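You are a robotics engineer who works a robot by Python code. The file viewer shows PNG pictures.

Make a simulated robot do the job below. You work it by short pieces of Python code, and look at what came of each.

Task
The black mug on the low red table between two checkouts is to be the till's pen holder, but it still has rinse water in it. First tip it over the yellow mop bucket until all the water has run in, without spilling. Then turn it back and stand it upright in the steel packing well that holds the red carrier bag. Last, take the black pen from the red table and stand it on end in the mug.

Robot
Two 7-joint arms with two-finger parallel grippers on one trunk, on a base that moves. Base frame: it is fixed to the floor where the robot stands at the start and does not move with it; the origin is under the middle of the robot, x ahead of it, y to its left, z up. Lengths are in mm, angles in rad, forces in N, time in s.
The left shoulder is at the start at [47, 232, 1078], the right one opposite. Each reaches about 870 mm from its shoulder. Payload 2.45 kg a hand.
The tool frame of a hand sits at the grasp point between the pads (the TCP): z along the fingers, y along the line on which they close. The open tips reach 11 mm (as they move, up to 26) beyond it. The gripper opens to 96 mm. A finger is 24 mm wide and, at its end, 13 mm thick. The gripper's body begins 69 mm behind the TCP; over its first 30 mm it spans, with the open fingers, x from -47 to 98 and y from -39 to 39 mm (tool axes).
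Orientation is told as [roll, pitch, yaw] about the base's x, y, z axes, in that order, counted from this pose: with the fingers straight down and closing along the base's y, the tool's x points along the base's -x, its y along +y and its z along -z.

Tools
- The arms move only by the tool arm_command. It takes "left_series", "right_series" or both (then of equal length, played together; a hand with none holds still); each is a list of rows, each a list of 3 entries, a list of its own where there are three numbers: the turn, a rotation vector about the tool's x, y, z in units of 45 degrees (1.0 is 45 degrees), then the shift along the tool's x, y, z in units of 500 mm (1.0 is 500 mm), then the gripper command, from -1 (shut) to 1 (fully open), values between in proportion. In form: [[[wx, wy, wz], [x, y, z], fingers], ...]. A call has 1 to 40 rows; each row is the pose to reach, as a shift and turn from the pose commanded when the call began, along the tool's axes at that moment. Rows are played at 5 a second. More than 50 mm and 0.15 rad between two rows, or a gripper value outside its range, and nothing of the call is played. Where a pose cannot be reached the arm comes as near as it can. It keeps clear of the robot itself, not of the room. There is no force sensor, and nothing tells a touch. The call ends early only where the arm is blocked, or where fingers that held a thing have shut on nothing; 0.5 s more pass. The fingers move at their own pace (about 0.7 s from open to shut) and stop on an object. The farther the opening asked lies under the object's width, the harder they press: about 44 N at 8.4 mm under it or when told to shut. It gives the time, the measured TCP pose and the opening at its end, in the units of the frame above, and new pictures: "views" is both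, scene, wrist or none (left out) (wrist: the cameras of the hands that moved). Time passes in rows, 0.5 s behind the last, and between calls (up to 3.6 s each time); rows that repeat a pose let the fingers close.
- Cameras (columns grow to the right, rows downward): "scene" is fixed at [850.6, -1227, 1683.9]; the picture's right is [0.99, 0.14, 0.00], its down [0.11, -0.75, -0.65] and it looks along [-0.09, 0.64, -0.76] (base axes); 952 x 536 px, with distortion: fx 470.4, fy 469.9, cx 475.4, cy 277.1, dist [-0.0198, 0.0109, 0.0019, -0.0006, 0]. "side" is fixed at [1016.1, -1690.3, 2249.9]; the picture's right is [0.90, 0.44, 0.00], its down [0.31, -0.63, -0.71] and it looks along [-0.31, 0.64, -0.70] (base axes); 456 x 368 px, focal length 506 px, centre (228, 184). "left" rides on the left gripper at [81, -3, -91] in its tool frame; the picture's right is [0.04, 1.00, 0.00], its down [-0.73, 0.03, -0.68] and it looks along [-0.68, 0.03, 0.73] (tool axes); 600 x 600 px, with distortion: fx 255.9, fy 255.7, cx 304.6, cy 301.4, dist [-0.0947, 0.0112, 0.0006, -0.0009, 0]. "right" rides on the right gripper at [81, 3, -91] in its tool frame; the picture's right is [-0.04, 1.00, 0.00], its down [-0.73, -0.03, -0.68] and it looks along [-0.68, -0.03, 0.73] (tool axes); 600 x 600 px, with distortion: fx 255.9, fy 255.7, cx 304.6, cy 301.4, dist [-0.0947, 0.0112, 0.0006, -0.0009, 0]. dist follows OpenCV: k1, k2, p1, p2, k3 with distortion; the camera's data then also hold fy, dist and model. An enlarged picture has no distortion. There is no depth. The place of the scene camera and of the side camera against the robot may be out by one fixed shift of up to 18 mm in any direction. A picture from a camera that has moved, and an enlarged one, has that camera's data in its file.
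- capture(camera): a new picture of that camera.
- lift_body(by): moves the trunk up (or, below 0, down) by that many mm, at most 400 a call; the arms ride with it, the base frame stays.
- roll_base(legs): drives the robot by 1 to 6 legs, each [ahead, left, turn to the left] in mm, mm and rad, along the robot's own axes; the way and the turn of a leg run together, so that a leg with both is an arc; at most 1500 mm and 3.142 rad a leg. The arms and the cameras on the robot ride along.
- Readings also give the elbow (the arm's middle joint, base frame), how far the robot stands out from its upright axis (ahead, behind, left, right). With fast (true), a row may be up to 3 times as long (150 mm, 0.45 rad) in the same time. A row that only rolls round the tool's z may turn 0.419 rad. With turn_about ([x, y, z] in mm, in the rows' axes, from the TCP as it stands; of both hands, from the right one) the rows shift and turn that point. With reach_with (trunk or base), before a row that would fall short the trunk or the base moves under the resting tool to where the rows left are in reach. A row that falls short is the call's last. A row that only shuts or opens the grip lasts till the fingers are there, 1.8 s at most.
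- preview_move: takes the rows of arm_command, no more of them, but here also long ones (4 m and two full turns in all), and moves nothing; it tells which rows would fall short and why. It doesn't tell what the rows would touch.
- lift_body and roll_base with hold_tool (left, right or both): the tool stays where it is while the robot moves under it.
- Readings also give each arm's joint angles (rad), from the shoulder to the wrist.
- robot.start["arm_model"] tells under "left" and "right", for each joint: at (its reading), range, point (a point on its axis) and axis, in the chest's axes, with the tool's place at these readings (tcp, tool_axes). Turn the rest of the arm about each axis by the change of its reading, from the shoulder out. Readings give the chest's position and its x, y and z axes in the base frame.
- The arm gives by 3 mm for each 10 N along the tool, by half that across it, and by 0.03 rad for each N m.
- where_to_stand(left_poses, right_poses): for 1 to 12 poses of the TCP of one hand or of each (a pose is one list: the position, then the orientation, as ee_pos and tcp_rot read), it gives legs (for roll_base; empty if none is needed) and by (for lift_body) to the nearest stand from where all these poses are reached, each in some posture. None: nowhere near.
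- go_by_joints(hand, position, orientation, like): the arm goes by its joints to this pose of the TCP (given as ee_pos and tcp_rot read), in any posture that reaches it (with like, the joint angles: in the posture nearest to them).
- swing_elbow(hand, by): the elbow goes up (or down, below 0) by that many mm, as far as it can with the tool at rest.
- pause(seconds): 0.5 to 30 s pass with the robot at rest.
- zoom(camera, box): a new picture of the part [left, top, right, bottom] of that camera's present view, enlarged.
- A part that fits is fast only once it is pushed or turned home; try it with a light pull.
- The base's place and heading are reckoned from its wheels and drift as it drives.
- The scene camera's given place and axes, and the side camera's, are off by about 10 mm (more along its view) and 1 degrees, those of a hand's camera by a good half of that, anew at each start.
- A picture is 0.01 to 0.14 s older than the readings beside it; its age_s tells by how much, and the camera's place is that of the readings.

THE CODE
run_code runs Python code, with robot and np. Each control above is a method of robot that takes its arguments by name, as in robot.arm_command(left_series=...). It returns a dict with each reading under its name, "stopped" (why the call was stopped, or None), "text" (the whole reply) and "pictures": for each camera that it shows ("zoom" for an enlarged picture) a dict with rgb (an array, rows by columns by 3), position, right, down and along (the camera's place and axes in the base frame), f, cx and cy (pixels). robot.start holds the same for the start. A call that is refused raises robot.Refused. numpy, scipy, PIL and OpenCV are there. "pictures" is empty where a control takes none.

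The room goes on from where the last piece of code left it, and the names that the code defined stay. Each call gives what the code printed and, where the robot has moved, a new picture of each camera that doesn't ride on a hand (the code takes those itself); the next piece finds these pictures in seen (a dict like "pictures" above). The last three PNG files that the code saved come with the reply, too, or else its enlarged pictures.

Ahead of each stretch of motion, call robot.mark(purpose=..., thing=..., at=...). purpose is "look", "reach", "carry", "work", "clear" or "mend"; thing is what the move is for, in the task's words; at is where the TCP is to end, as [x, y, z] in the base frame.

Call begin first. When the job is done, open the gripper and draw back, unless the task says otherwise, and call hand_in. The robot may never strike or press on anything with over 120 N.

Request:
begin()

```text
The code runs in /workdir/runs/start0.
t: 0.0
left_ee_pos: [504.9, -24.9, 1061.7]
left_tcp_rot: [0.003, 0.002, 0.0]
left_finger_gap: 96.4
left_joint angles: [1.906, 0.138, -1.283, 1.344, -1.435, 1.918, -1.883]
left_elbow: [381.1, 251.1, 1157.0]
right_ee_pos: [328.7, -405.7, 1097.2]
right_tcp_rot: [0.0, 0.001, 0.002]
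right_finger_gap: 95.9
right_joint angles: [0.326, 2.014, 0.25, 2.04, 2.173, -1.745, 0.536]
right_elbow: [45.9, -539.5, 1234.3]
trunk travel left (down, up): [-248.0, 319.0]
robot x, y, heading: [0.1, -1.8, -0.002]
stands out: [553.0, 312.0, 321.0, 623.0]
chest position: [31.3, -2.0, 1079.7]
chest axes: [[0.9913, 0.0004, -0.1316], [0.0, 1.0, 0.0027], [0.1316, -0.0027, 0.9913]]
at 0 s; pictures: scene, side
```

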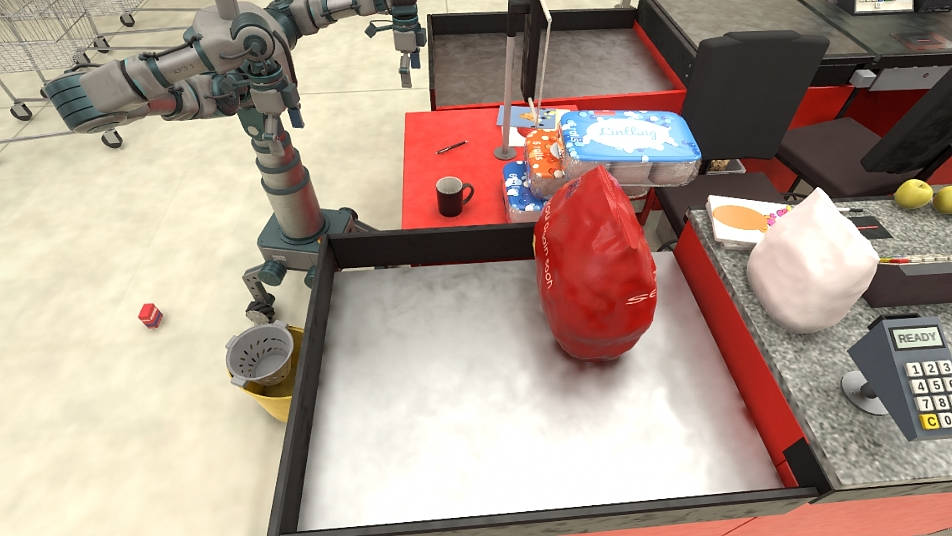

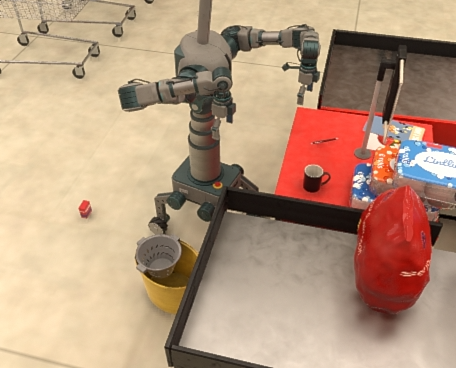

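```python
from PIL import Image
import json
print(robot.start.keys())
print(robot.start['text'] if 'text' in robot.start else '')
print(robot.start['arm_model'])
for k,p in robot.start['pictures'].items(): print(k,{a:b for a,b in p.items() if a!='rgb'})
def save(p,name):
    Image.fromarray(np.asarray(p['rgb']).astype(np.uint8)).save(name)
L0=robot.capture(camera='left')['pictures']['left']; save(L0,'L0.png')
R0=robot.capture(camera='right')['pictures']['right']; save(R0,'R0.png')
print({a:b for a,b in L0.items() if a!='rgb'})
print({a:b for a,b in R0.items() if a!='rgb'})
```

```text
dict_keys(['stopped', 'text', 't', 'left_ee_pos', 'left_tcp_rot', 'left_finger_gap', 'left_joint angles', 'left_elbow', 'right_ee_pos', 'right_tcp_rot', 'right_finger_gap', 'right_joint angles', 'right_elbow', 'trunk travel left (down, up)', 'robot x, y, heading', 'stands out', 'chest position', 'chest axes', 'pictures', 'arm_model'])
t: 0.0
left_ee_pos: [504.9, -24.9, 1061.7]
left_tcp_rot: [0.003, 0.002, 0.0]
left_finger_gap: 96.4
left_joint angles: [1.906, 0.138, -1.283, 1.344, -1.435, 1.918, -1.883]
left_elbow: [381.1, 251.1, 1157.0]
right_ee_pos: [328.7, -405.7, 1097.2]
right_tcp_rot: [0.0, 0.001, 0.002]
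right_finger_gap: 95.9
right_joint angles: [0.326, 2.014, 0.25, 2.04, 2.173, -1.745, 0.536]
right_elbow: [45.9, -539.5, 1234.3]
trunk travel left (down, up): [-248.0, 319.0]
robot x, y, heading: [0.1, -1.8, -0.002]
stands out: [553.0, 312.0, 321.0, 623.0]
chest position: [31.3, -2.0, 1079.7]
chest axes: [[0.9913, 0.0004, -0.1316], [0.0, 1.0, 0.0027], [0.1316, -0.0027, 0.9913]]
{'left': {'at': [1.9059, 0.13771, -1.28264, 1.34338, -1.43501, 1.91864, -1.88234], 'range': [[-1.15192, 2.96706], [-0.40143, 2.56563], [-2.56563, 2.56563], [0.03491, 2.51327], [-2.86234, 2.86234], [-2.00713, 2.00713], [-3.00197, 3.00197]], 'point': [[15.7, 164.3, 0.4], [15.7, 235.3, 0.2], [111.9, 249.5, 34.1], [337.2, 253.8, 122.7], [389.0, 173.8, 168.8], [440.5, -18.7, 250.8], [447.9, -18.9, 196.3]], 'axis': [[-0.0004, -1.0, 0.0027], [-0.3325, 0.0027, 0.9431], [-0.9342, -0.1378, -0.329], [0.3555, -0.284, -0.8905], [-0.2392, 0.8933, -0.3804], [0.9434, 0.3066, 0.1268], [-0.1346, 0.0043, 0.9909]], 'slides': [False, False, False, False, False, False, False], 'tcp': [468.3, -19.6, 46.1], 'tool_axes': [[-0.9909, -0.0001, -0.1346], [0.0005, 1.0, -0.0043], [0.1346, -0.0043, -0.9909]]}, 'right': {'at': [0.32638, 2.01341, 0.25011, 2.04046, 2.17276, -1.74603, 0.53529], 'range': [[-1.15192, 2.96706], [-0.40143, 2.56563], [-2.56563, 2.56563], [0.03491, 2.51327], [-2.86234, 2.86234], [-2.00713, 2.00713], [-3.00197, 3.00197]], 'point': [[15.6, -158.5, 1.3], [15.6, -229.5, 1.5], [1.2, -322.4, 43.4], [-6.6, -535.9, 157.3], [84.0, -507.9, 204.4], [259.7, -399.3, 265.7], [267.1, -399.6, 211.2]], 'axis': [[-0.0004, -1.0, 0.0027], [-0.9459, -0.0005, -0.3244], [-0.1392, -0.9025, 0.4076], [-0.518, 0.4171, 0.7468], [0.8156, 0.504, 0.2842], [0.5058, -0.8596, 0.0727], [0.1344, -0.0048, -0.9909]], 'slides': [False, False, False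, False, False, False, False], 'tcp': [287.4, -400.3, 60.9], 'tool_axes': [[-0.9909, -0.001, -0.1344], [-0.0003, 1.0, -0.0048], [0.1344, -0.0048, -0.9909]]}}
scene {'position': array([  850.6, -1227. ,  1683.9]), 'right': array([0.9897, 0.1434, 0.    ]), 'down': array([ 0.1092, -0.7542, -0.6475]), 'along': array([-0.0928,  0.6408, -0.762 ]), 'f': 470.4, 'cx': 475.4, 'cy': 277.1, 'fy': 469.9, 'dist': array([-0.0198,  0.0109,  0.0019, -0.0006,  0.    ]), 'model': 'radial', 'age_s': 0.082}
right {'position': array([ 246.7, -404.1, 1187.8]), 'right': array([0.0384, 0.9992, 0.0016]), 'down': array([ 0.7343, -0.0293,  0.6782]), 'along': array([ 0.6777, -0.0248, -0.7349]), 'f': 255.9, 'cx': 304.6, 'cy': 301.4, 'fy': 255.7, 'dist': array([-0.0947,  0.0112,  0.0006, -0.0009,  0.    ]), 'model': 'radial', 'age_s': 0.049}
left {'position': array([ 425.2,  -31.7, 1150.7]), 'right': array([-4.150e-02,  9.991e-01,  7.000e-04]), 'down': array([0.734 , 0.03  , 0.6786]), 'along': array([ 0.6779,  0.0287, -0.7346]), 'f': 255.9, 'cx': 304.6, 'cy': 301.4, 'fy': 255.7, 'dist': array([-0.0947,  0.0112,  0.0006, -0.0009,  0.    ]), 'model': 'radial', 'age_s': 0.039}
side {'position': array([ 1016.1, -1690.3,  2249.9]), 'right': array([0.8964, 0.4432, 0.    ]), 'down': array([ 0.3123, -0.6317, -0.7096]), 'along': array([-0.3145,  0.6361, -0.7046]), 'f': 505.5, 'cx': 228.0, 'cy': 184.0, 'age_s': 0.076}
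{'position': array([ 425.2,  -31.7, 1150.7]), 'right': array([-4.150e-02,  9.991e-01,  7.000e-04]), 'down': array([0.734 , 0.03  , 0.6786]), 'along': array([ 0.6779,  0.0287, -0.7346]), 'f': 255.9, 'cx': 304.6, 'cy': 301.4, 'fy': 255.7, 'dist': array([-0.0947,  0.0112,  0.0006, -0.0009,  0.    ]), 'model': 'radial', 'age_s': 0.039}
{'position': array([ 246.7, -404.1, 1187.8]), 'right': array([0.0384, 0.9992, 0.0016]), 'down': array([ 0.7343, -0.0293,  0.6782]), 'along': array([ 0.6777, -0.0248, -0.7349]), 'f': 255.9, 'cx': 304.6, 'cy': 301.4, 'fy': 255.7, 'dist': array([-0.0947,  0.0112,  0.0006, -0.0009,  0.    ]), 'model': 'radial', 'age_s': 0.049}
at 0 s; pictures: L0.png, R0.png
```

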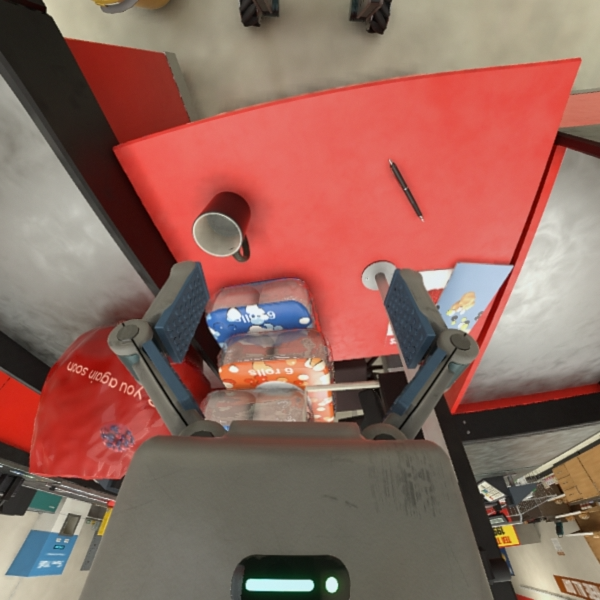

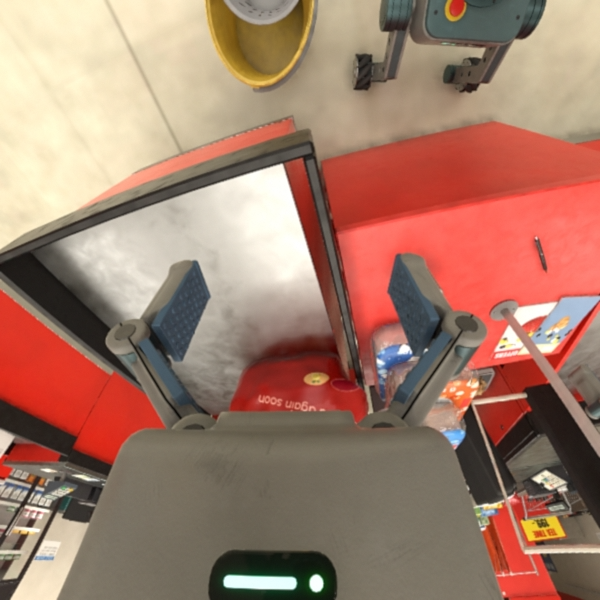

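```python
S0=robot.start['pictures']['scene']; D0=robot.start['pictures']['side']
def zoom(cam,box,name=None):
    r=robot.zoom(camera=cam,box=box)
    p=r['pictures']['zoom']
    if name: save(p,name)
    return p
Zs_mug=zoom('scene',[410,150,500,240],'a.png')
Zl_mug=zoom('left',[170,175,270,275],'b.png')
Zd_mug=zoom('side',[285,145,347,207],'c.png')
for p in (Zs_mug,Zl_mug,Zd_mug): print(p['rgb'].shape,{a:b for a,b in p.items() if a!='rgb'})
```

```text
(537, 952, 3) {'position': array([  850.6, -1227. ,  1683.9]), 'right': array([0.9897, 0.1434, 0.    ]), 'down': array([ 0.1092, -0.7542, -0.6475]), 'along': array([-0.0928,  0.6408, -0.762 ]), 'f': 2790.7, 'cx': 597.1, 'cy': 757.0, 'age_s': 0.082}
(600, 600, 3) {'position': array([ 425.2,  -31.7, 1150.7]), 'right': array([-4.150e-02,  9.991e-01,  7.000e-04]), 'down': array([0.734 , 0.03  , 0.6786]), 'along': array([ 0.6779,  0.0287, -0.7346]), 'f': 1435.7, 'cx': 794.6, 'cy': 748.2, 'age_s': 0.039}
(368, 456, 3) {'position': array([ 1016.1, -1690.3,  2249.9]), 'right': array([0.8964, 0.4432, 0.    ]), 'down': array([ 0.3123, -0.6317, -0.7096]), 'along': array([-0.3145,  0.6361, -0.7046]), 'f': 3000.6, 'cx': -294.3, 'cy': 231.5, 'age_s': 0.076}
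at 0 s; pictures: a.png, b.png, c.png
```

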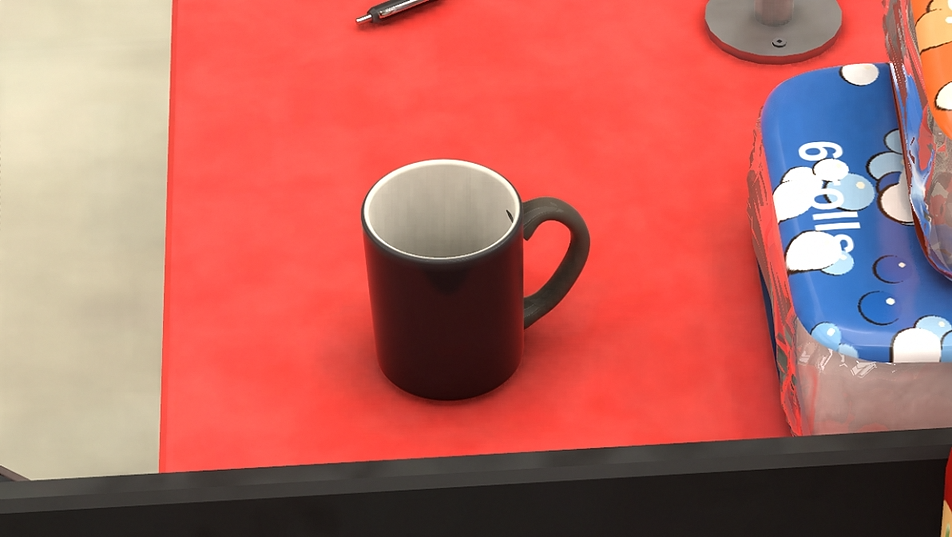

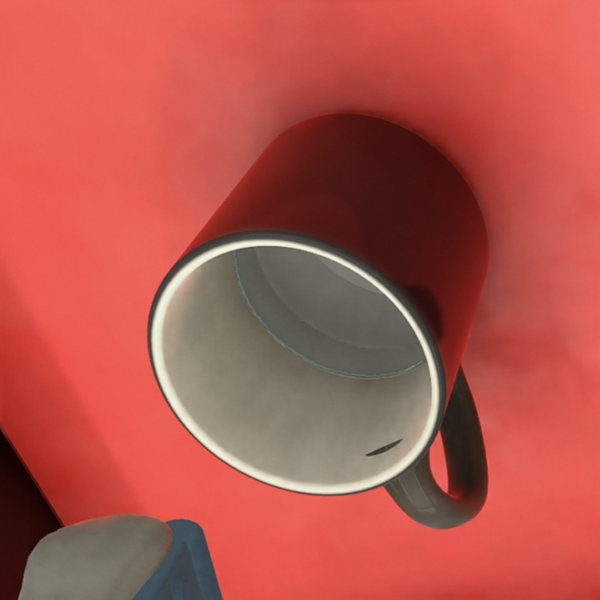

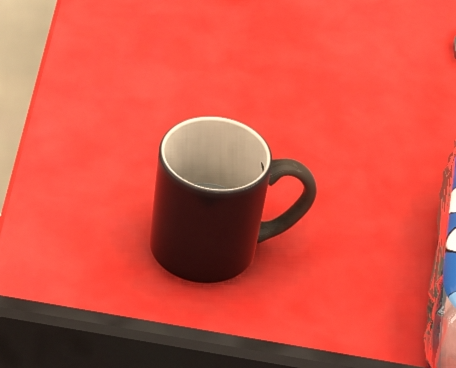

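```python
import cv2
def ray(p,u,v):
    f=p['f']; fy=p.get('fy',f)
    if 'dist' in p and p['dist'] is not None:
        K=np.array([[f,0,p['cx']],[0,fy,p['cy']],[0,0,1]],float)
        xy=cv2.undistortPointsIter(np.array([[[u,v]]],float),K,np.array(p['dist'],float),None,None,(cv2.TERM_CRITERIA_COUNT|cv2.TERM_CRITERIA_EPS,100,1e-9))[0,0]
    else:
        xy=((u-p['cx'])/f,(v-p['cy'])/fy)
    d=xy[0]*np.array(p['right'])+xy[1]*np.array(p['down'])+np.array(p['along'])
    return np.array(p['position'],float), d/np.linalg.norm(d)
def tri(*obs):
    A=np.zeros((3,3));b=np.zeros(3);rs=[]
    for p,u,v in obs:
        o,d=ray(p,u,v);M=np.eye(3)-np.outer(d,d);A+=M;b+=M@o;rs.append((o,M))
    X=np.linalg.solve(A,b)
    return X,[round(float(np.linalg.norm(M@(X-o))),1) for o,M in rs]
def onz(p,u,v,z):
    o,d=ray(p,u,v);return o+d*(z-o[2])/d[2]
def proj(p,X):
    X=np.atleast_2d(np.array(X,float))-p['position']
    c=np.stack([X@p['right'],X@p['down'],X@p['along']],1)
    x=c[:,0]/c[:,2];y=c[:,1]/c[:,2]
    if 'dist' in p:
        k1,k2,p1,p2,k3=p['dist'];r2=x*x+y*y;g=1+k1*r2+k2*r2**2+k3*r2**3
        x,y=x*g+2*p1*x*y+p2*(r2+2*x*x),y*g+p1*(r2+2*y*y)+2*p2*x*y
    return np.stack([p['f']*x+p['cx'],p.get('fy',p['f'])*y+p['cy']],1)
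np.set_printoptions(precision=3,suppress=True)
print(tri((Zs_mug,442,210),(Zl_mug,297,363),(Zd_mug,215,155)))
print(tri((Zs_mug,509,215),(Zl_mug,384,447),(Zd_mug,262,167)))
Zs_pen=zoom('scene',[410,110,510,180],'a.png')
Zl_pen=zoom('left',[360,140,460,240],'b.png')
Zr_pen=zoom('right',[490,200,590,300],'c.png')
```

```text
(array([ 629.934, -151.986,  798.815]), [15.6, 14.4, 25.7])
(array([ 661.473, -136.234,  786.589]), [16.4, 13.5, 25.2])
at 0 s; pictures: a.png, b.png, c.png
```

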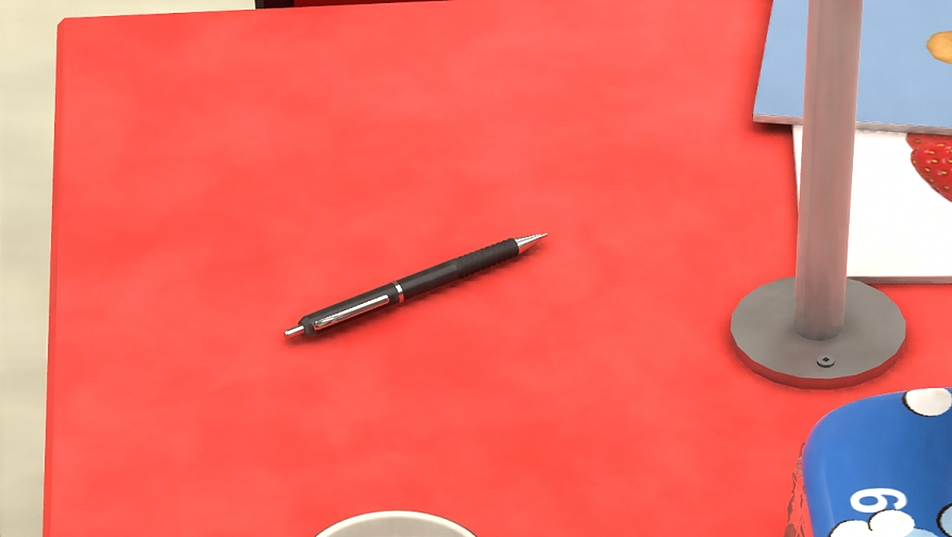

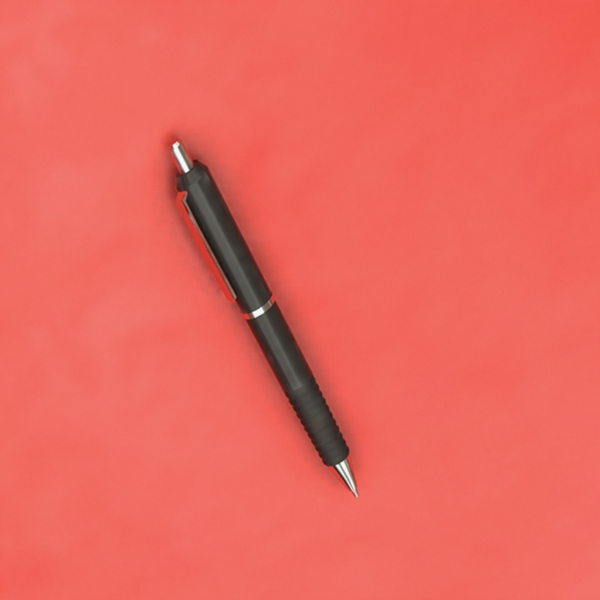

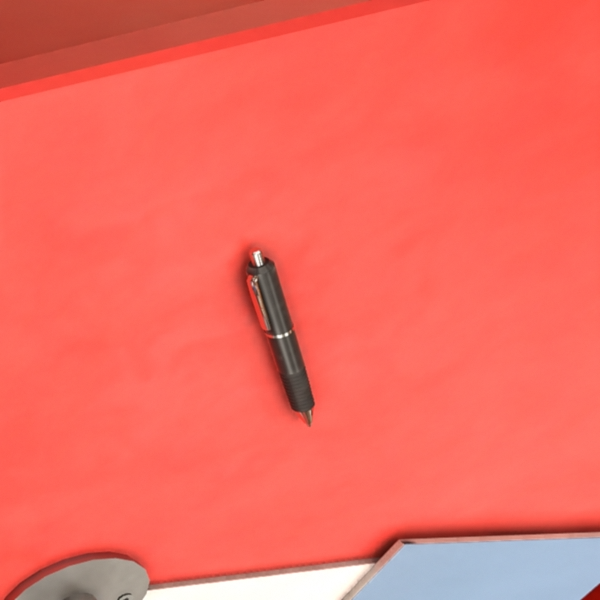

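```python
print(tri((Zl_pen,176,143),(Zr_pen,256,251)),tri((Zl_pen,357,497),(Zr_pen,309,427)))
print(tri((Zl_pen,176,143),(Zs_pen,285,334)),tri((Zl_pen,357,497),(Zs_pen,547,234)))
Zs_b=zoom('scene',[200,305,340,435],'a.png')
Zd_b=zoom('side',[120,225,220,325],'b.png')
Zr_b=zoom('right',[195,0,325,130],'c.png')
```

```text
(array([518.61 , 112.456, 699.836]), [1.8, 1.8]) (array([624.416, 205.881, 700.241]), [1.8, 1.8])
(array([515.713, 102.815, 732.035]), [2.5, 2.5]) (array([618.645, 194.438, 730.087]), [6.2, 6.2])
at 0 s; pictures: a.png, b.png, c.png
```

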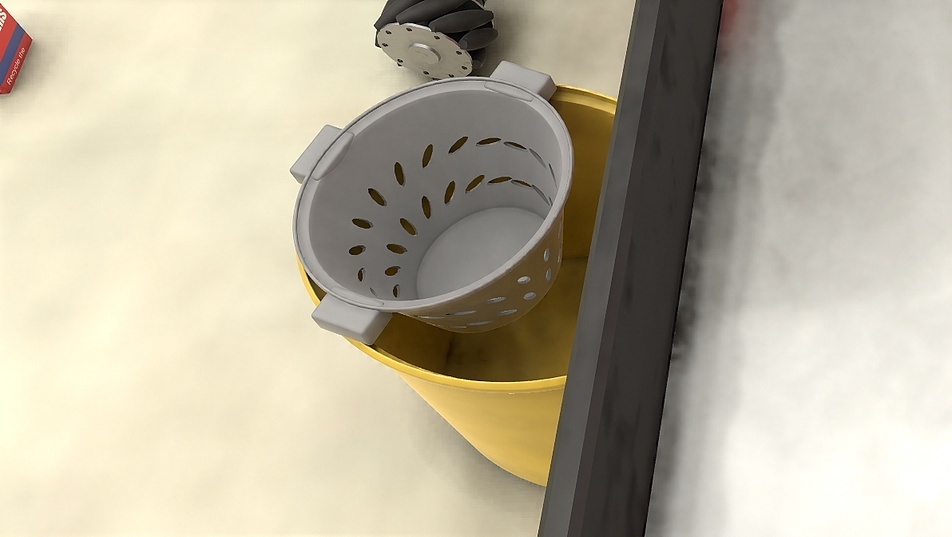

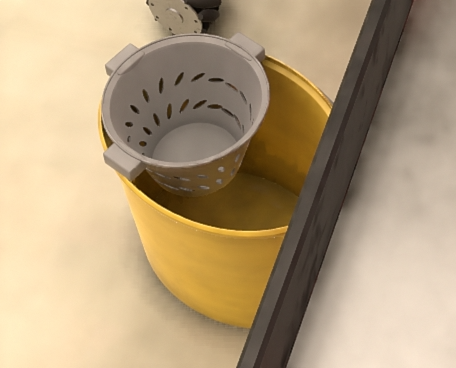

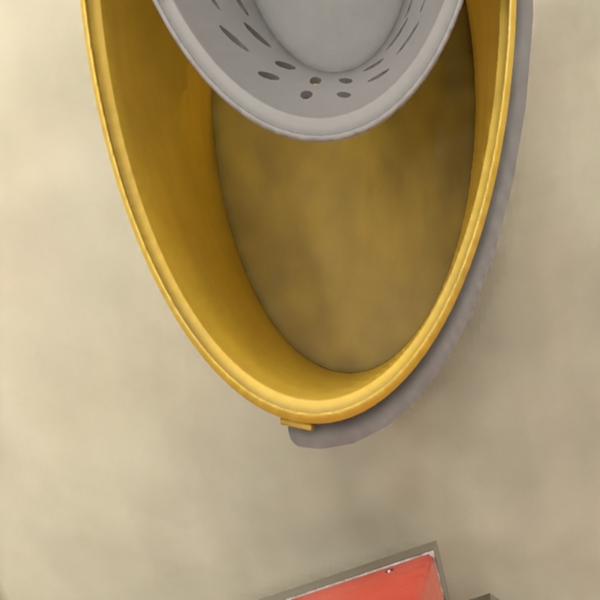

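```python
Zs_lg=zoom('scene',[350,10,470,100],'a.png')
Zs_rg=zoom('scene',[220,60,350,155],'b.png')
Zd_lg=zoom('side',[270,45,340,115])
Zd_rg=zoom('side',[185,80,255,150])
Zd_pen=zoom('side',[290,100,380,170])
Zd_w=zoom('side',[190,160,260,230])
Image.fromarray(np.vstack([np.hstack([Zd_lg['rgb'],Zd_rg['rgb']]),np.hstack([Zd_pen['rgb'],Zd_w['rgb']])])).save('c.png')
for p in (Zs_lg,Zd_lg):
    print(proj(p,[[504.9,-24.9-48,1061.7-11],[504.9,-24.9+48,1061.7-11]]))
for p in (Zs_rg,Zd_rg):
    print(proj(p,[[328.7,-405.7-48,1097.2-11],[328.7,-405.7+48,1097.2-11]]))
```

```text
[[473.444 485.706]
 [520.369 385.36 ]]
[[160.993 299.096]
 [205.109 234.764]]
[[479.786 556.393]
 [574.869 416.92 ]]
[[170.769 298.718]
 [234.015 221.2  ]]
at 0 s; pictures: a.png, b.png, c.png
```

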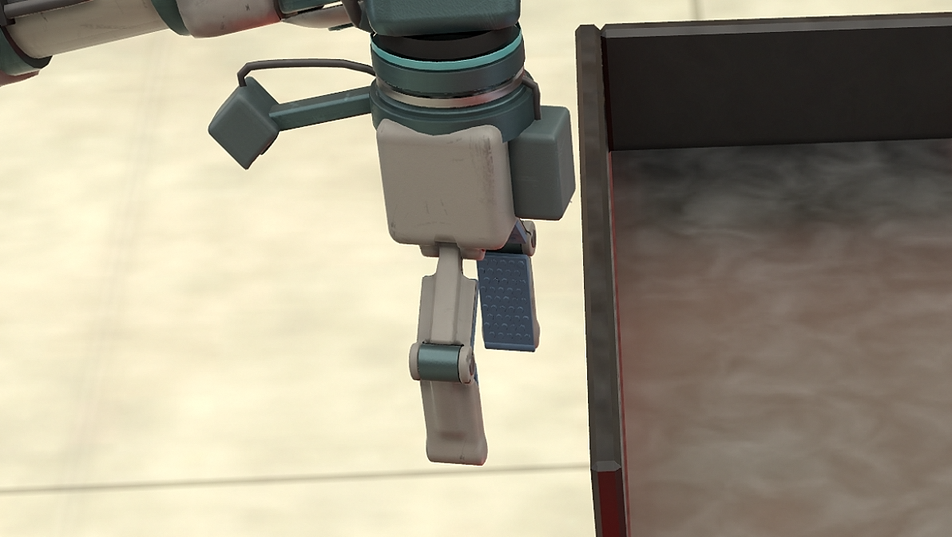

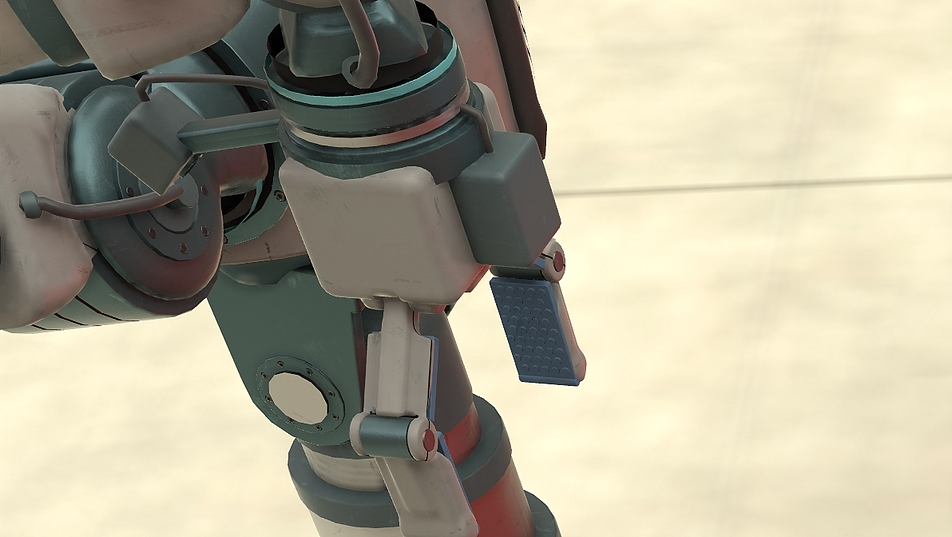

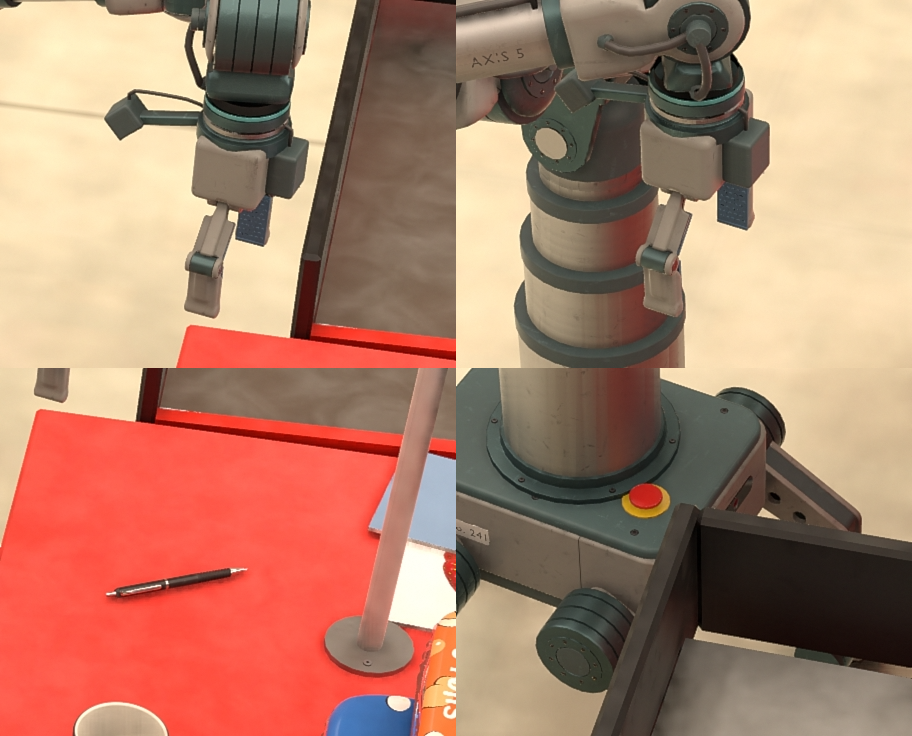

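```python
Zl_c=zoom('left',[500,20,600,120]); Zl_c2=zoom('left',[70,100,170,200]); Zl_p=zoom('left',[345,235,475,365]); Zl_f=zoom('left',[130,240,260,370])
Image.fromarray(np.vstack([np.hstack([Zl_c['rgb'],Zl_c2['rgb']]),np.hstack([Zl_f['rgb'],Zl_p['rgb']])])).save('a.png')
Zr_w=zoom('right',[250,115,380,245]); Zr_e=zoom('right',[405,0,505,100]); Zr_p=zoom('right',[470,270,590,390]); Zr_w2=zoom('right',[0,200,120,320])
Image.fromarray(np.vstack([np.hstack([Zr_w['rgb'],Zr_e['rgb']]),np.hstack([Zr_p['rgb'],Zr_w2['rgb']])])).save('b.png')
Zs_w=zoom('scene',[290,200,440,290],'c.png')
```

```text
at 0 s; pictures: a.png, b.png, c.png
```

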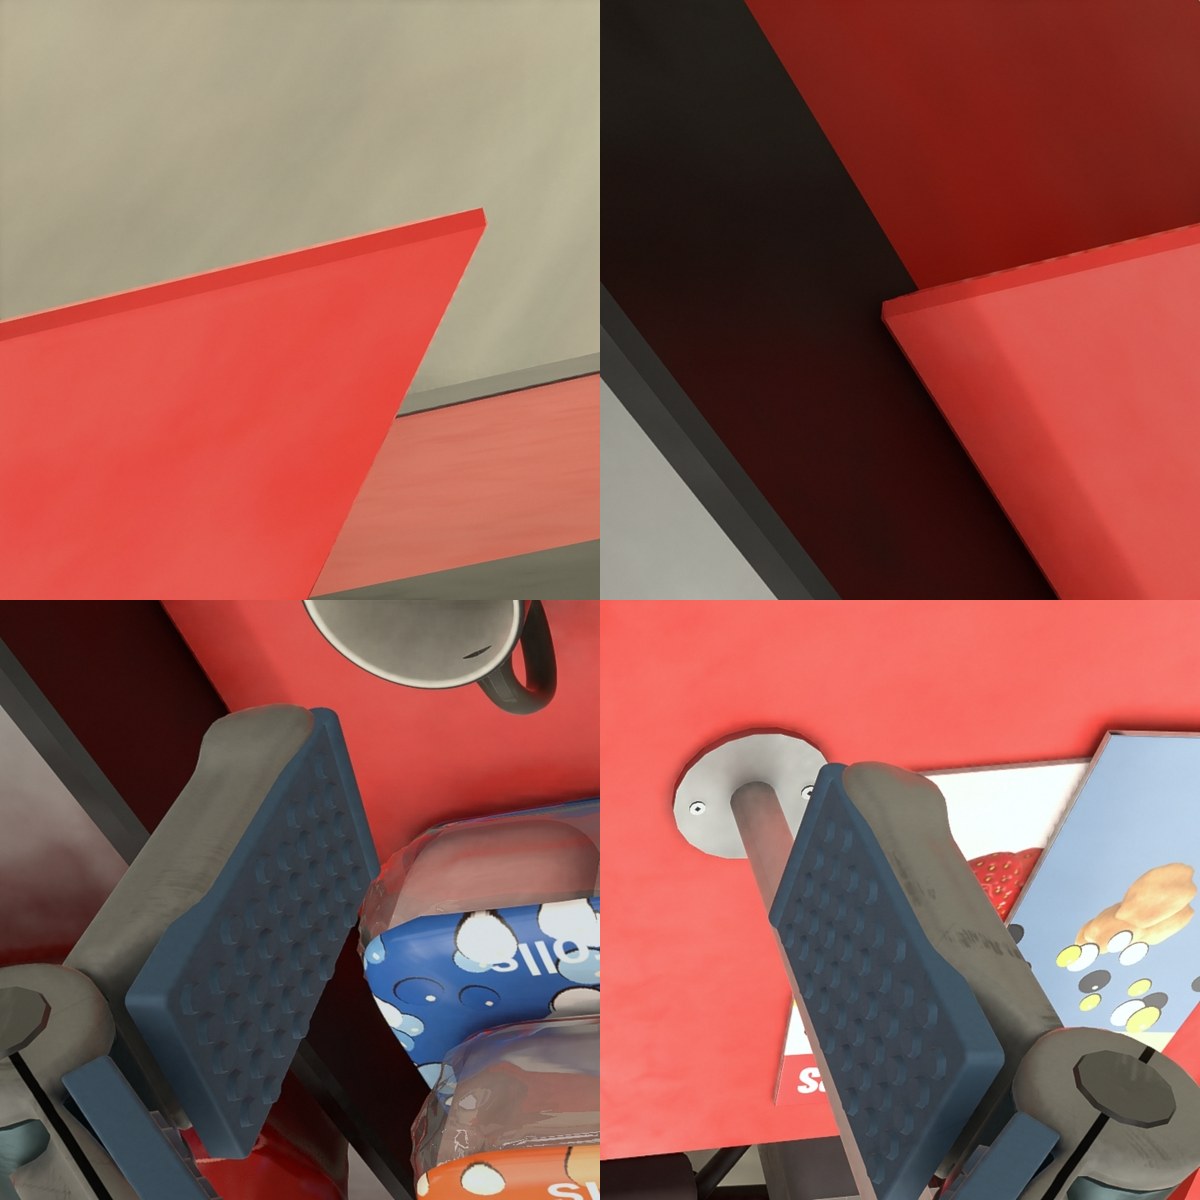

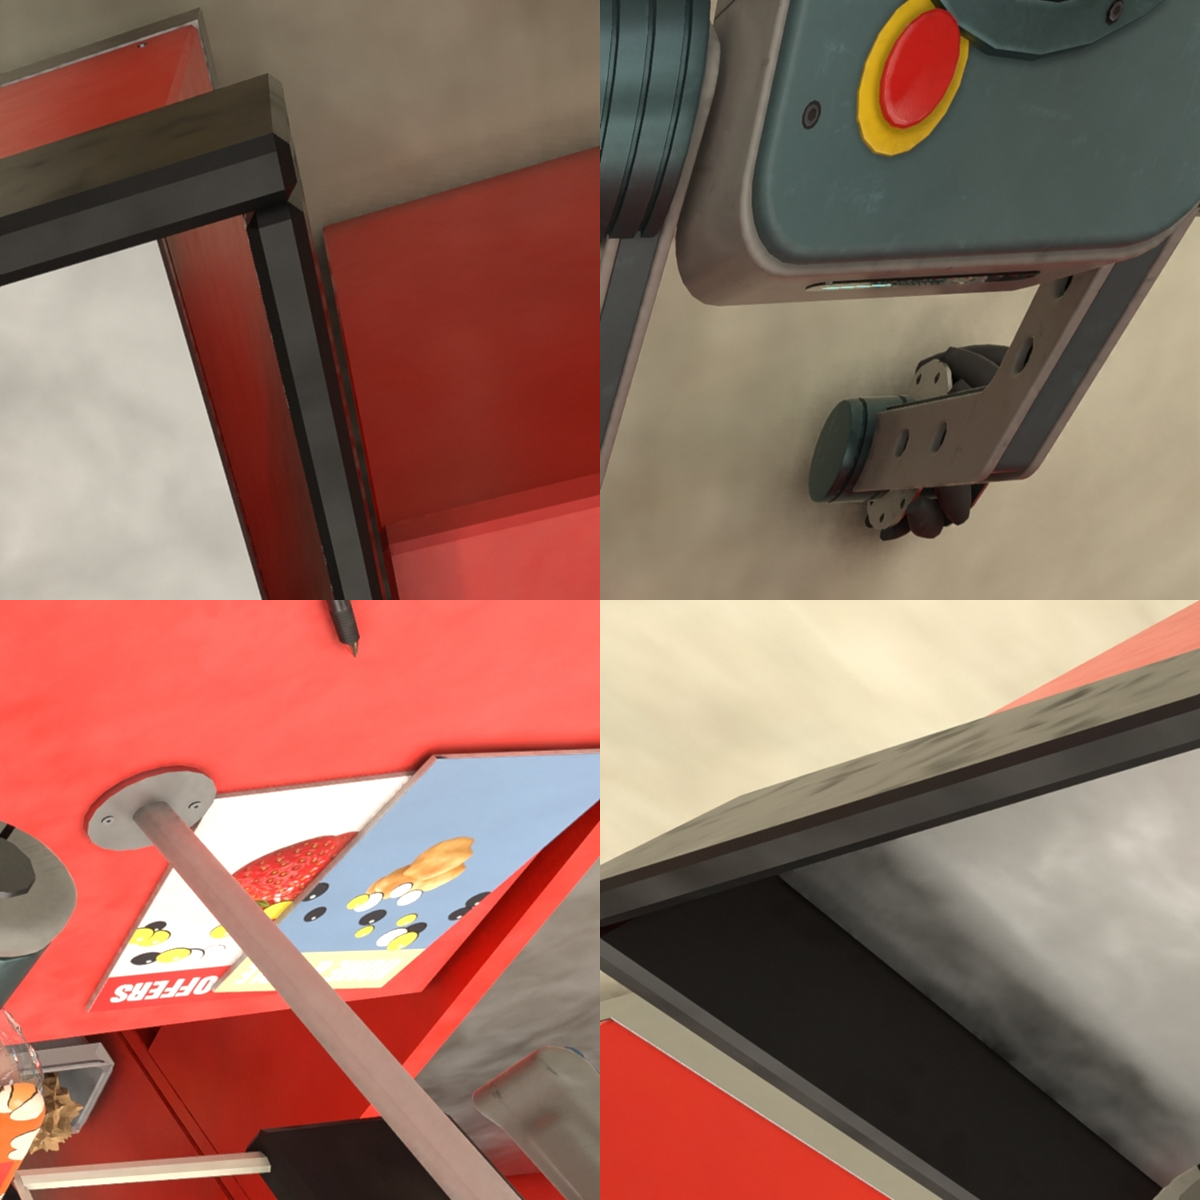

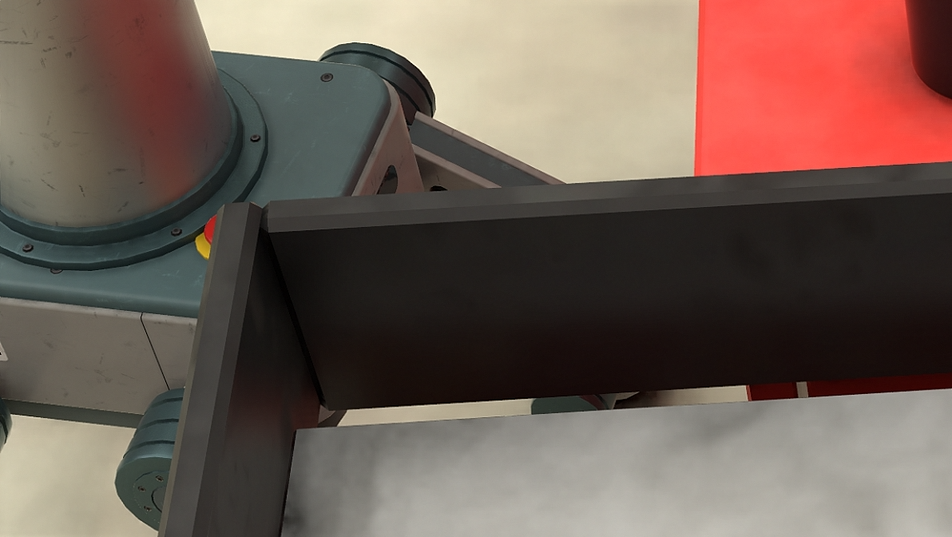

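```python
from scipy.optimize import least_squares
from scipy.spatial.transform import Rotation as Rot, Slerp
R_DOWN=np.diag([-1.,1,-1])
def rpy2R(r): return Rot.from_euler('xyz',r).as_matrix()@R_DOWN
def R2rpy(R): return Rot.from_matrix(R@R_DOWN.T).as_euler('xyz')
def corr(p,c):
    M=np.stack([p['right'],p['down'],p['along']],1).astype(float)
    U,_,Vt=np.linalg.svd(M);M=U@Vt
    M2=M@Rot.from_rotvec(c[3:]).as_matrix()
    q=dict(p);q['position']=np.array(p['position'])+M@c[:3];q['right'],q['down'],q['along']=M2.T
    return q
st=robot.start
def toolpt(st,h,v): return np.array(st[h+'_ee_pos'])+rpy2R(st[h+'_tcp_rot'])@np.array(v,float)
pts={
'penA':[('l',Zl_pen,176,143),('r',Zr_pen,256,251),('s',Zs_pen,285,334),('d',Zd_pen,106,227)],
'penB':[('l',Zl_pen,357,497),('r',Zr_pen,309,427),('s',Zs_pen,547,234),('d',Zd_pen,247,201)],
'mark':[('s',Zs_mug,509,215),('l',Zl_mug,384,447),('d',Zd_mug,262,167)],
'screw':[('s',Zs_pen,825,360),('d',Zd_pen,367,294),('l',Zl_p,98,208),('r',Zr_p,107,220)],
'mag':[('l',Zl_p,510,133),('r',Zr_p,434,156),('s',Zs_pen,754,118),('d',Zd_pen,369,160)],
'tabL':[('l',Zl_c,486,224),('s',Zs_pen,64,18),('d',Zd_pen,39,41)],
'tabR':[('l',Zl_c2,285,320),('r',Zr_w,390,556)],
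'estop':[('r',Zr_e,320,68),('d',Zd_w,190,127)],
'bs1':[('r',Zr_e,211,114),('d',Zd_w,178,164)],
'bs2':[('s',Zs_w,327,76),('d',Zd_w,268,42)],
'w1':[('s',Zs_w,228,203),('r',Zr_w,277,148),('d',Zd_w,224,136)],
'w2':[('s',Zs_w,251,202),('r',Zr_w,283,190),('d',Zd_w,238,138)],
'h1':[('s',Zs_b,400,173),('d',Zd_b,145,96)],
'h2':[('s',Zs_b,458,145),('d',Zd_b,179,78)],
'lf':[('s',Zs_lg,510,350),('d',Zd_lg,251,243)],
'rf':[('s',Zs_rg,549,383),('d',Zd_rg,277,226)],
}
known={'lf':(toolpt(st,'left',[0,49,11]),1.5),'rf':(toolpt(st,'right',[0,49,11]),1.5)}
cams=['s','d','l','r']
def bundle(pts,known,extra=None,verbose=True):
    names=list(pts)
    X0=np.array([known[n][0] if n in known else tri(*[o[1:] for o in pts[n]])[0] for n in names])
    def res(x):
        C={k:x[6*i:6*i+6] for i,k in enumerate(cams)};X=dict(zip(names,x[24:].reshape(-1,3)));r=[]
        for n in names:
            for k,p,u,v in pts[n]:
                r+=list((proj(corr(p,C[k]),X[n])[0]-[u,v])/max(2.0,p['f']*0.0012 if k in 'lr' else 2.0))
            if n in known: r+=list((X[n]-known[n][0])/known[n][1])
        for k in cams:
            s=[12,12,18,.015,.015,.015] if k in 'sd' else [3.5,3.5,5,.008,.008,.008]
            r+=list(C[k]/s)
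        r+=[(X['tabL'][2]-X['tabR'][2])/1.5,(X['penA'][2]-X['penB'][2])/1.0,(X['penA'][2]-6-X['tabL'][2])/1.5]
        if extra: r+=extra(X,C)
        return np.array(r)
    s=least_squares(res,np.r_[np.zeros(24),X0.ravel()],x_scale='jac',loss='soft_l1')
    C={k:s.x[6*i:6*i+6] for i,k in enumerate(cams)};X=dict(zip(names,s.x[24:].reshape(-1,3)))
    if verbose:
        for k in cams: print(k,C[k])
        for n in names: print(n,X[n].round(1),[round(float(np.linalg.norm(proj(corr(p,C[k]),X[n])[0]-[u,v])),1) for k,p,u,v in pts[n]])
    return C,X
C,X=bundle(pts,known)
for p,y in ((Zl_f,-48.2),(Zl_p,48.2)):
    P=[toolpt(st,'left',[11,y,11]),toolpt(st,'left',[-11,y,11])]
    print(proj(p,P),proj(corr(p,C['l']),P))
```

```text
s [ 3.256  0.903 13.258 -0.007 -0.001  0.002]
d [-5.602  4.088  4.243  0.005 -0.013 -0.002]
l [ 1.459  0.496 -3.304 -0.003  0.005  0.   ]
r [ 1.829  2.9    0.618 -0.006  0.004 -0.002]
penA [518.7 114.3 705.7] [0.3, 0.4, 0.6, 0.4]
penB [624.2 208.4 705.7] [0.1, 0.4, 0.2, 0.2]
mark [ 651.5 -139.6  782.6] [0.5, 0.3, 0.3]
screw [762.9 126.2 707.6] [0.3, 0.7, 0.5, 0.5]
mag [709.3 316.3 707. ] [0.3, 0.4, 0.1, 0.8]
tabL [353.2 369.3 699.5] [0.1, 0.2, 1.0]
tabR [ 516.1 -340.8  699.3] [0.3, 0.5]
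estop [106.8 -61.3 410.3] [0.1, 0.2]
bs1 [ 116.7 -103.9  401.7] [0.3, 0.7]
bs2 [123.2  77.3 415.8] [0.3, 0.4]
w1 [ 322.9 -395.5  789.6] [1.5, 0.6, 0.8]
w2 [ 334.1 -394.1  790.9] [0.4, 0.4, 0.6]
h1 [-171.7 -371.5   64.9] [1.5, 7.0]
h2 [-156.3 -308.9   24.7] [1.0, 1.8]
lf [ 505.6   23.8 1049.7] [0.6, 1.0]
rf [ 327.5 -356.9 1086.8] [1.1, 0.6]
[[382.08  109.309]
 [420.436 261.779]] [[373.626 105.808]
 [411.608 254.928]]
[[297.612 164.688]
 [238.528 310.388]] [[266.193 160.918]
 [211.254 303.013]]
at 0 s; pictures: none, as the robot has not moved
```

```python
Zr_f=zoom('right',[130,240,260,370]);Zr_f2=zoom('right',[345,235,475,365])
Image.fromarray(np.vstack([np.hstack([Zl_f['rgb'],Zl_p['rgb']]),np.hstack([Zr_f['rgb'],Zr_f2['rgb']])])).save('a.png')
for p,y in ((Zr_f,-48.0),(Zr_f2,48.0)):
    P=[toolpt(st,'right',[11,y,11]),toolpt(st,'right',[-11,y,11]),toolpt(st,'right',[11,y,-26.5]),toolpt(st,'right',[-11,y,-26.5])]
    print(proj(p,P),proj(corr(p,C['r']),P))
for p,y in ((Zl_f,-48.2),(Zl_p,48.2)):
    P=[toolpt(st,'left',[11,y,11]),toolpt(st,'left',[-11,y,11]),toolpt(st,'left',[11,y,-26.5]),toolpt(st,'left',[-11,y,-26.5])]
    print(proj(p,P),proj(corr(p,C['l']),P))
```

```text
[[374.498 147.956]
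 [426.511 290.792]
 [255.803 400.581]
 [336.559 544.874]] [[350.868 113.647]
 [405.256 260.495]
 [225.672 360.49 ]
 [310.482 510.176]]
[[268.655 142.004]
 [227.376 290.265]
 [399.125 391.944]
 [329.54  543.436]] [[250.062 109.66 ]
 [209.587 261.437]
 [375.561 353.302]
 [307.53  509.659]]
[[382.08  109.309]
 [420.436 261.779]
 [257.363 364.948]
 [323.161 520.917]] [[373.626 105.808]
 [411.608 254.928]
 [252.481 353.148]
 [316.558 505.748]]
[[297.612 164.688]
 [238.528 310.388]
 [434.691 421.9  ]
 [341.88  569.091]] [[266.193 160.918]
 [211.254 303.013]
 [390.567 408.678]
 [305.675 552.391]]
at 0 s; pictures: a.png
```

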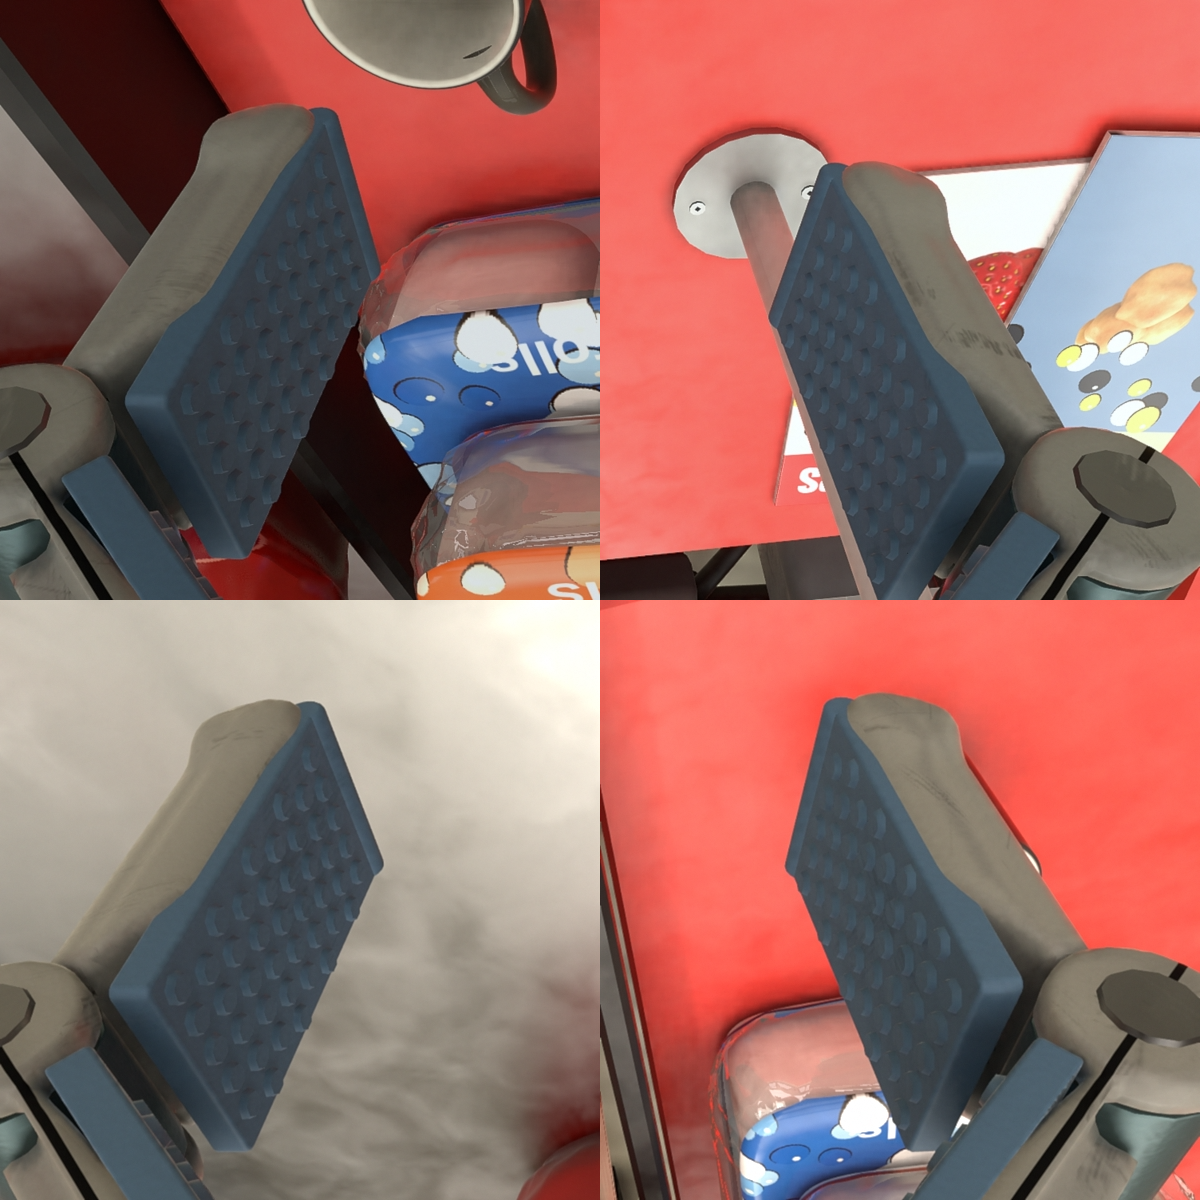

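```python
pts.pop('h1');pts.pop('h2')
fo={('A','left',-1):(Zl_f,332,110),('A','left',1):(Zl_p,222,164),('A','right',-1):(Zr_f,321,104),('A','right',1):(Zr_f2,228,100),
('B','left',-1):(Zl_f,383,278),('B','left',1):(Zl_p,167,324),('B','right',-1):(Zr_f,386,268),('B','right',1):(Zr_f2,183,271),
('C','left',-1):(Zl_f,124,398),('C','left',1):(Zl_p,407,458),('C','right',-1):(Zr_f,108,390),('C','right',1):(Zr_f2,425,382),
('D','left',-1):(Zl_f,248,560),('D','right',-1):(Zr_f,252,551),('D','right',1):(Zr_f2,315,553)}
pts['g1']=[];pts['g2']=[]
known['g1']=(np.array([11.5,48,11.]),np.array([1,1,1.]));known['g2']=(np.array([-27,4,0.]),np.array([6,2,1.]))
def extra(X,C):
    w,y,zt=X['g1'];zb,t,_=X['g2'];r=[]
    G={'A':[w,y,zt],'B':[-w,y,zt],'C':[w,y+t,zb],'D':[-w,y,zb]}
    for (n,h,s),(p,u,v) in fo.items():
        r+=list((proj(corr(p,C[h[0]]),toolpt(st,h,np.array(G[n])*[1,s,1]))[0]-[u,v])/4)
    return r
C,X=bundle(pts,known,extra)
print(np.array(extra(X,C))*4)
```

```text
s [ 6.178  0.553 17.082 -0.006 -0.003  0.002]
d [ 0.116  5.223  5.774  0.006 -0.016 -0.003]
l [ 6.184 -0.737 -3.376 -0.     0.005 -0.002]
r [ 4.336  3.475  1.763 -0.     0.006 -0.004]
penA [516.4 118.8 703.5] [0.4, 0.7, 0.6, 0.7]
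penB [621.9 213.2 703.5] [0.0, 0.4, 0.3, 0.4]
mark [ 650.2 -135.4  780.3] [0.3, 0.2, 0.2]
screw [760.9 131.1 705. ] [0.4, 0.8, 0.4, 0.8]
mag [706.9 321.3 704.6] [0.4, 0.6, 0.0, 0.8]
tabL [350.2 374.1 697.6] [0.1, 0.3, 1.3]
tabR [ 514.5 -337.2  697.6] [0.3, 0.4]
estop [102.  -55.4 404.7] [0.3, 0.8]
bs1 [112.1 -98.5 396.4] [0.0, 0.0]
bs2 [122.8  76.1 418.9] [0.1, 0.1]
w1 [ 322.1 -392.5  788.1] [1.0, 0.3, 1.0]
w2 [ 333.4 -391.   789.4] [0.8, 0.8, 0.7]
lf [ 505.4   23.9 1050. ] [0.8, 0.7]
rf [ 328.2 -356.4 1087. ] [0.5, 0.6]
g1 [12.  47.9 11.1] []
g2 [-30.7   4.4   0. ] []
[  0.054   0.996   2.109   3.519  -1.439  -0.226   0.859   0.626  -5.261
  -5.674   2.278  -2.884  -3.969  -1.709   3.968  -2.858  -1.873  -0.653
  -2.027  -0.372   0.534   0.423   0.316  -1.572  10.846   2.657  13.731
   3.794 -20.652   1.709]
at 0 s; pictures: none, as the robot has not moved
```

```python
cs=lambda p:corr(p,C['s']);cd=lambda p:corr(p,C['d']);cl=lambda p:corr(p,C['l']);cr=lambda p:corr(p,C['r'])
def fitcircle(obs,x0):
    def res(x):
        return [np.linalg.norm(onz(p,u,v,x[2])[:2]-x[:2])-x[3] for p,uvs in obs for u,v in uvs]
    s=least_squares(res,x0);return s.x,np.abs(s.fun).max()
mug=fitcircle([(cl(Zl_mug),[(148,340),(160,283),(200,246),(270,231),(340,249),(400,289),(440,350),(446,400),(425,453),(385,484),(325,496),(250,478),(190,433),(160,386)]),
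 (cs(Zs_mug),[(361,212),(442,157),(523,212),(442,265),(380,178),(505,177)]),(cd(Zd_mug),[(160,152),(215,116),(272,155),(215,194)])],[620,-150,795,40])
print('mug rim',mug)
print('handle',tri((cl(Zl_mug),455,522),(cs(Zs_mug),586,228)))
print('mug base',[onz(cl(Zl_mug),u,v,700) for u,v in [(300,124),(350,112),(420,135),(470,190),(488,250)]])
print('water',[onz(cl(Zl_mug),u,v,725) for u,v in [(235,260),(255,315),(300,358),(365,379),(420,363)]])
# well
print('well floor corner',tri((cs(Zs_w),296,429),(cd(Zd_w),231,271)))
for z in (660,670,680,690,700,710):
    print(z,onz(cs(Zs_w),296,429,z),onz(cs(Zs_w),950,389,z),'|',onz(cr(Zr_w),157,240,z),onz(cr(Zr_w),260,598,z))
print('rail top', [onz(cs(S0),u,v,789).round() for u,v in [(322,235),(272,535),(533,225),(815,490),(400,531)]])
```

```text
mug rim (array([ 619.874, -151.34 ,  793.046,   39.956]), np.float64(1.7118024008769197))
handle (array([ 686.635, -121.208,  764.651]), [0.2, 0.2])
mug base [array([ 586.858, -168.054,  700.   ]), array([ 582.592, -152.205,  700.   ]), array([ 588.515, -131.834,  700.   ]), array([ 604.872, -118.295,  700.   ]), array([ 624.252, -114.547,  700.   ])]
water [array([ 619.774, -187.808,  725.   ]), array([ 637.739, -185.419,  725.   ]), array([ 652.071, -173.97 ,  725.   ]), array([ 658.679, -154.134,  725.   ]), array([ 652.123, -135.413,  725.   ])]
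well floor corner (array([ 363.741, -464.925,  723.394]), [0.1, 0.1])
660 [ 330.897 -414.819  660.   ] [ 635.886 -345.715  660.   ] | [ 377.882 -443.669  660.   ] [ 557.63  -402.915  660.   ]
670 [ 336.085 -422.743  670.   ] [ 638.056 -354.323  670.   ] | [ 375.476 -442.842  670.   ] [ 551.825 -402.858  670.   ]
680 [ 341.274 -430.667  680.   ] [ 640.226 -362.931  680.   ] | [ 373.069 -442.014  680.   ] [ 546.02  -402.802  680.   ]
690 [ 346.462 -438.592  690.   ] [ 642.397 -371.54   690.   ] | [ 370.663 -441.187  690.   ] [ 540.215 -402.745  690.   ]
700 [ 351.65  -446.516  700.   ] [ 644.567 -380.148  700.   ] | [ 368.256 -440.36   700.   ] [ 534.41  -402.688  700.   ]
710 [ 356.838 -454.44   710.   ] [ 646.737 -388.756  710.   ] | [ 365.85  -439.532  710.   ] [ 528.604 -402.631  710.   ]
rail top [array([ 321., -397.,  789.]), array([  488., -1093.,   789.]), array([ 873., -281.,  789.]), array([1415., -888.,  789.]), array([  700., -1056.,   789.])]
at 0 s; pictures: none, as the robot has not moved
```

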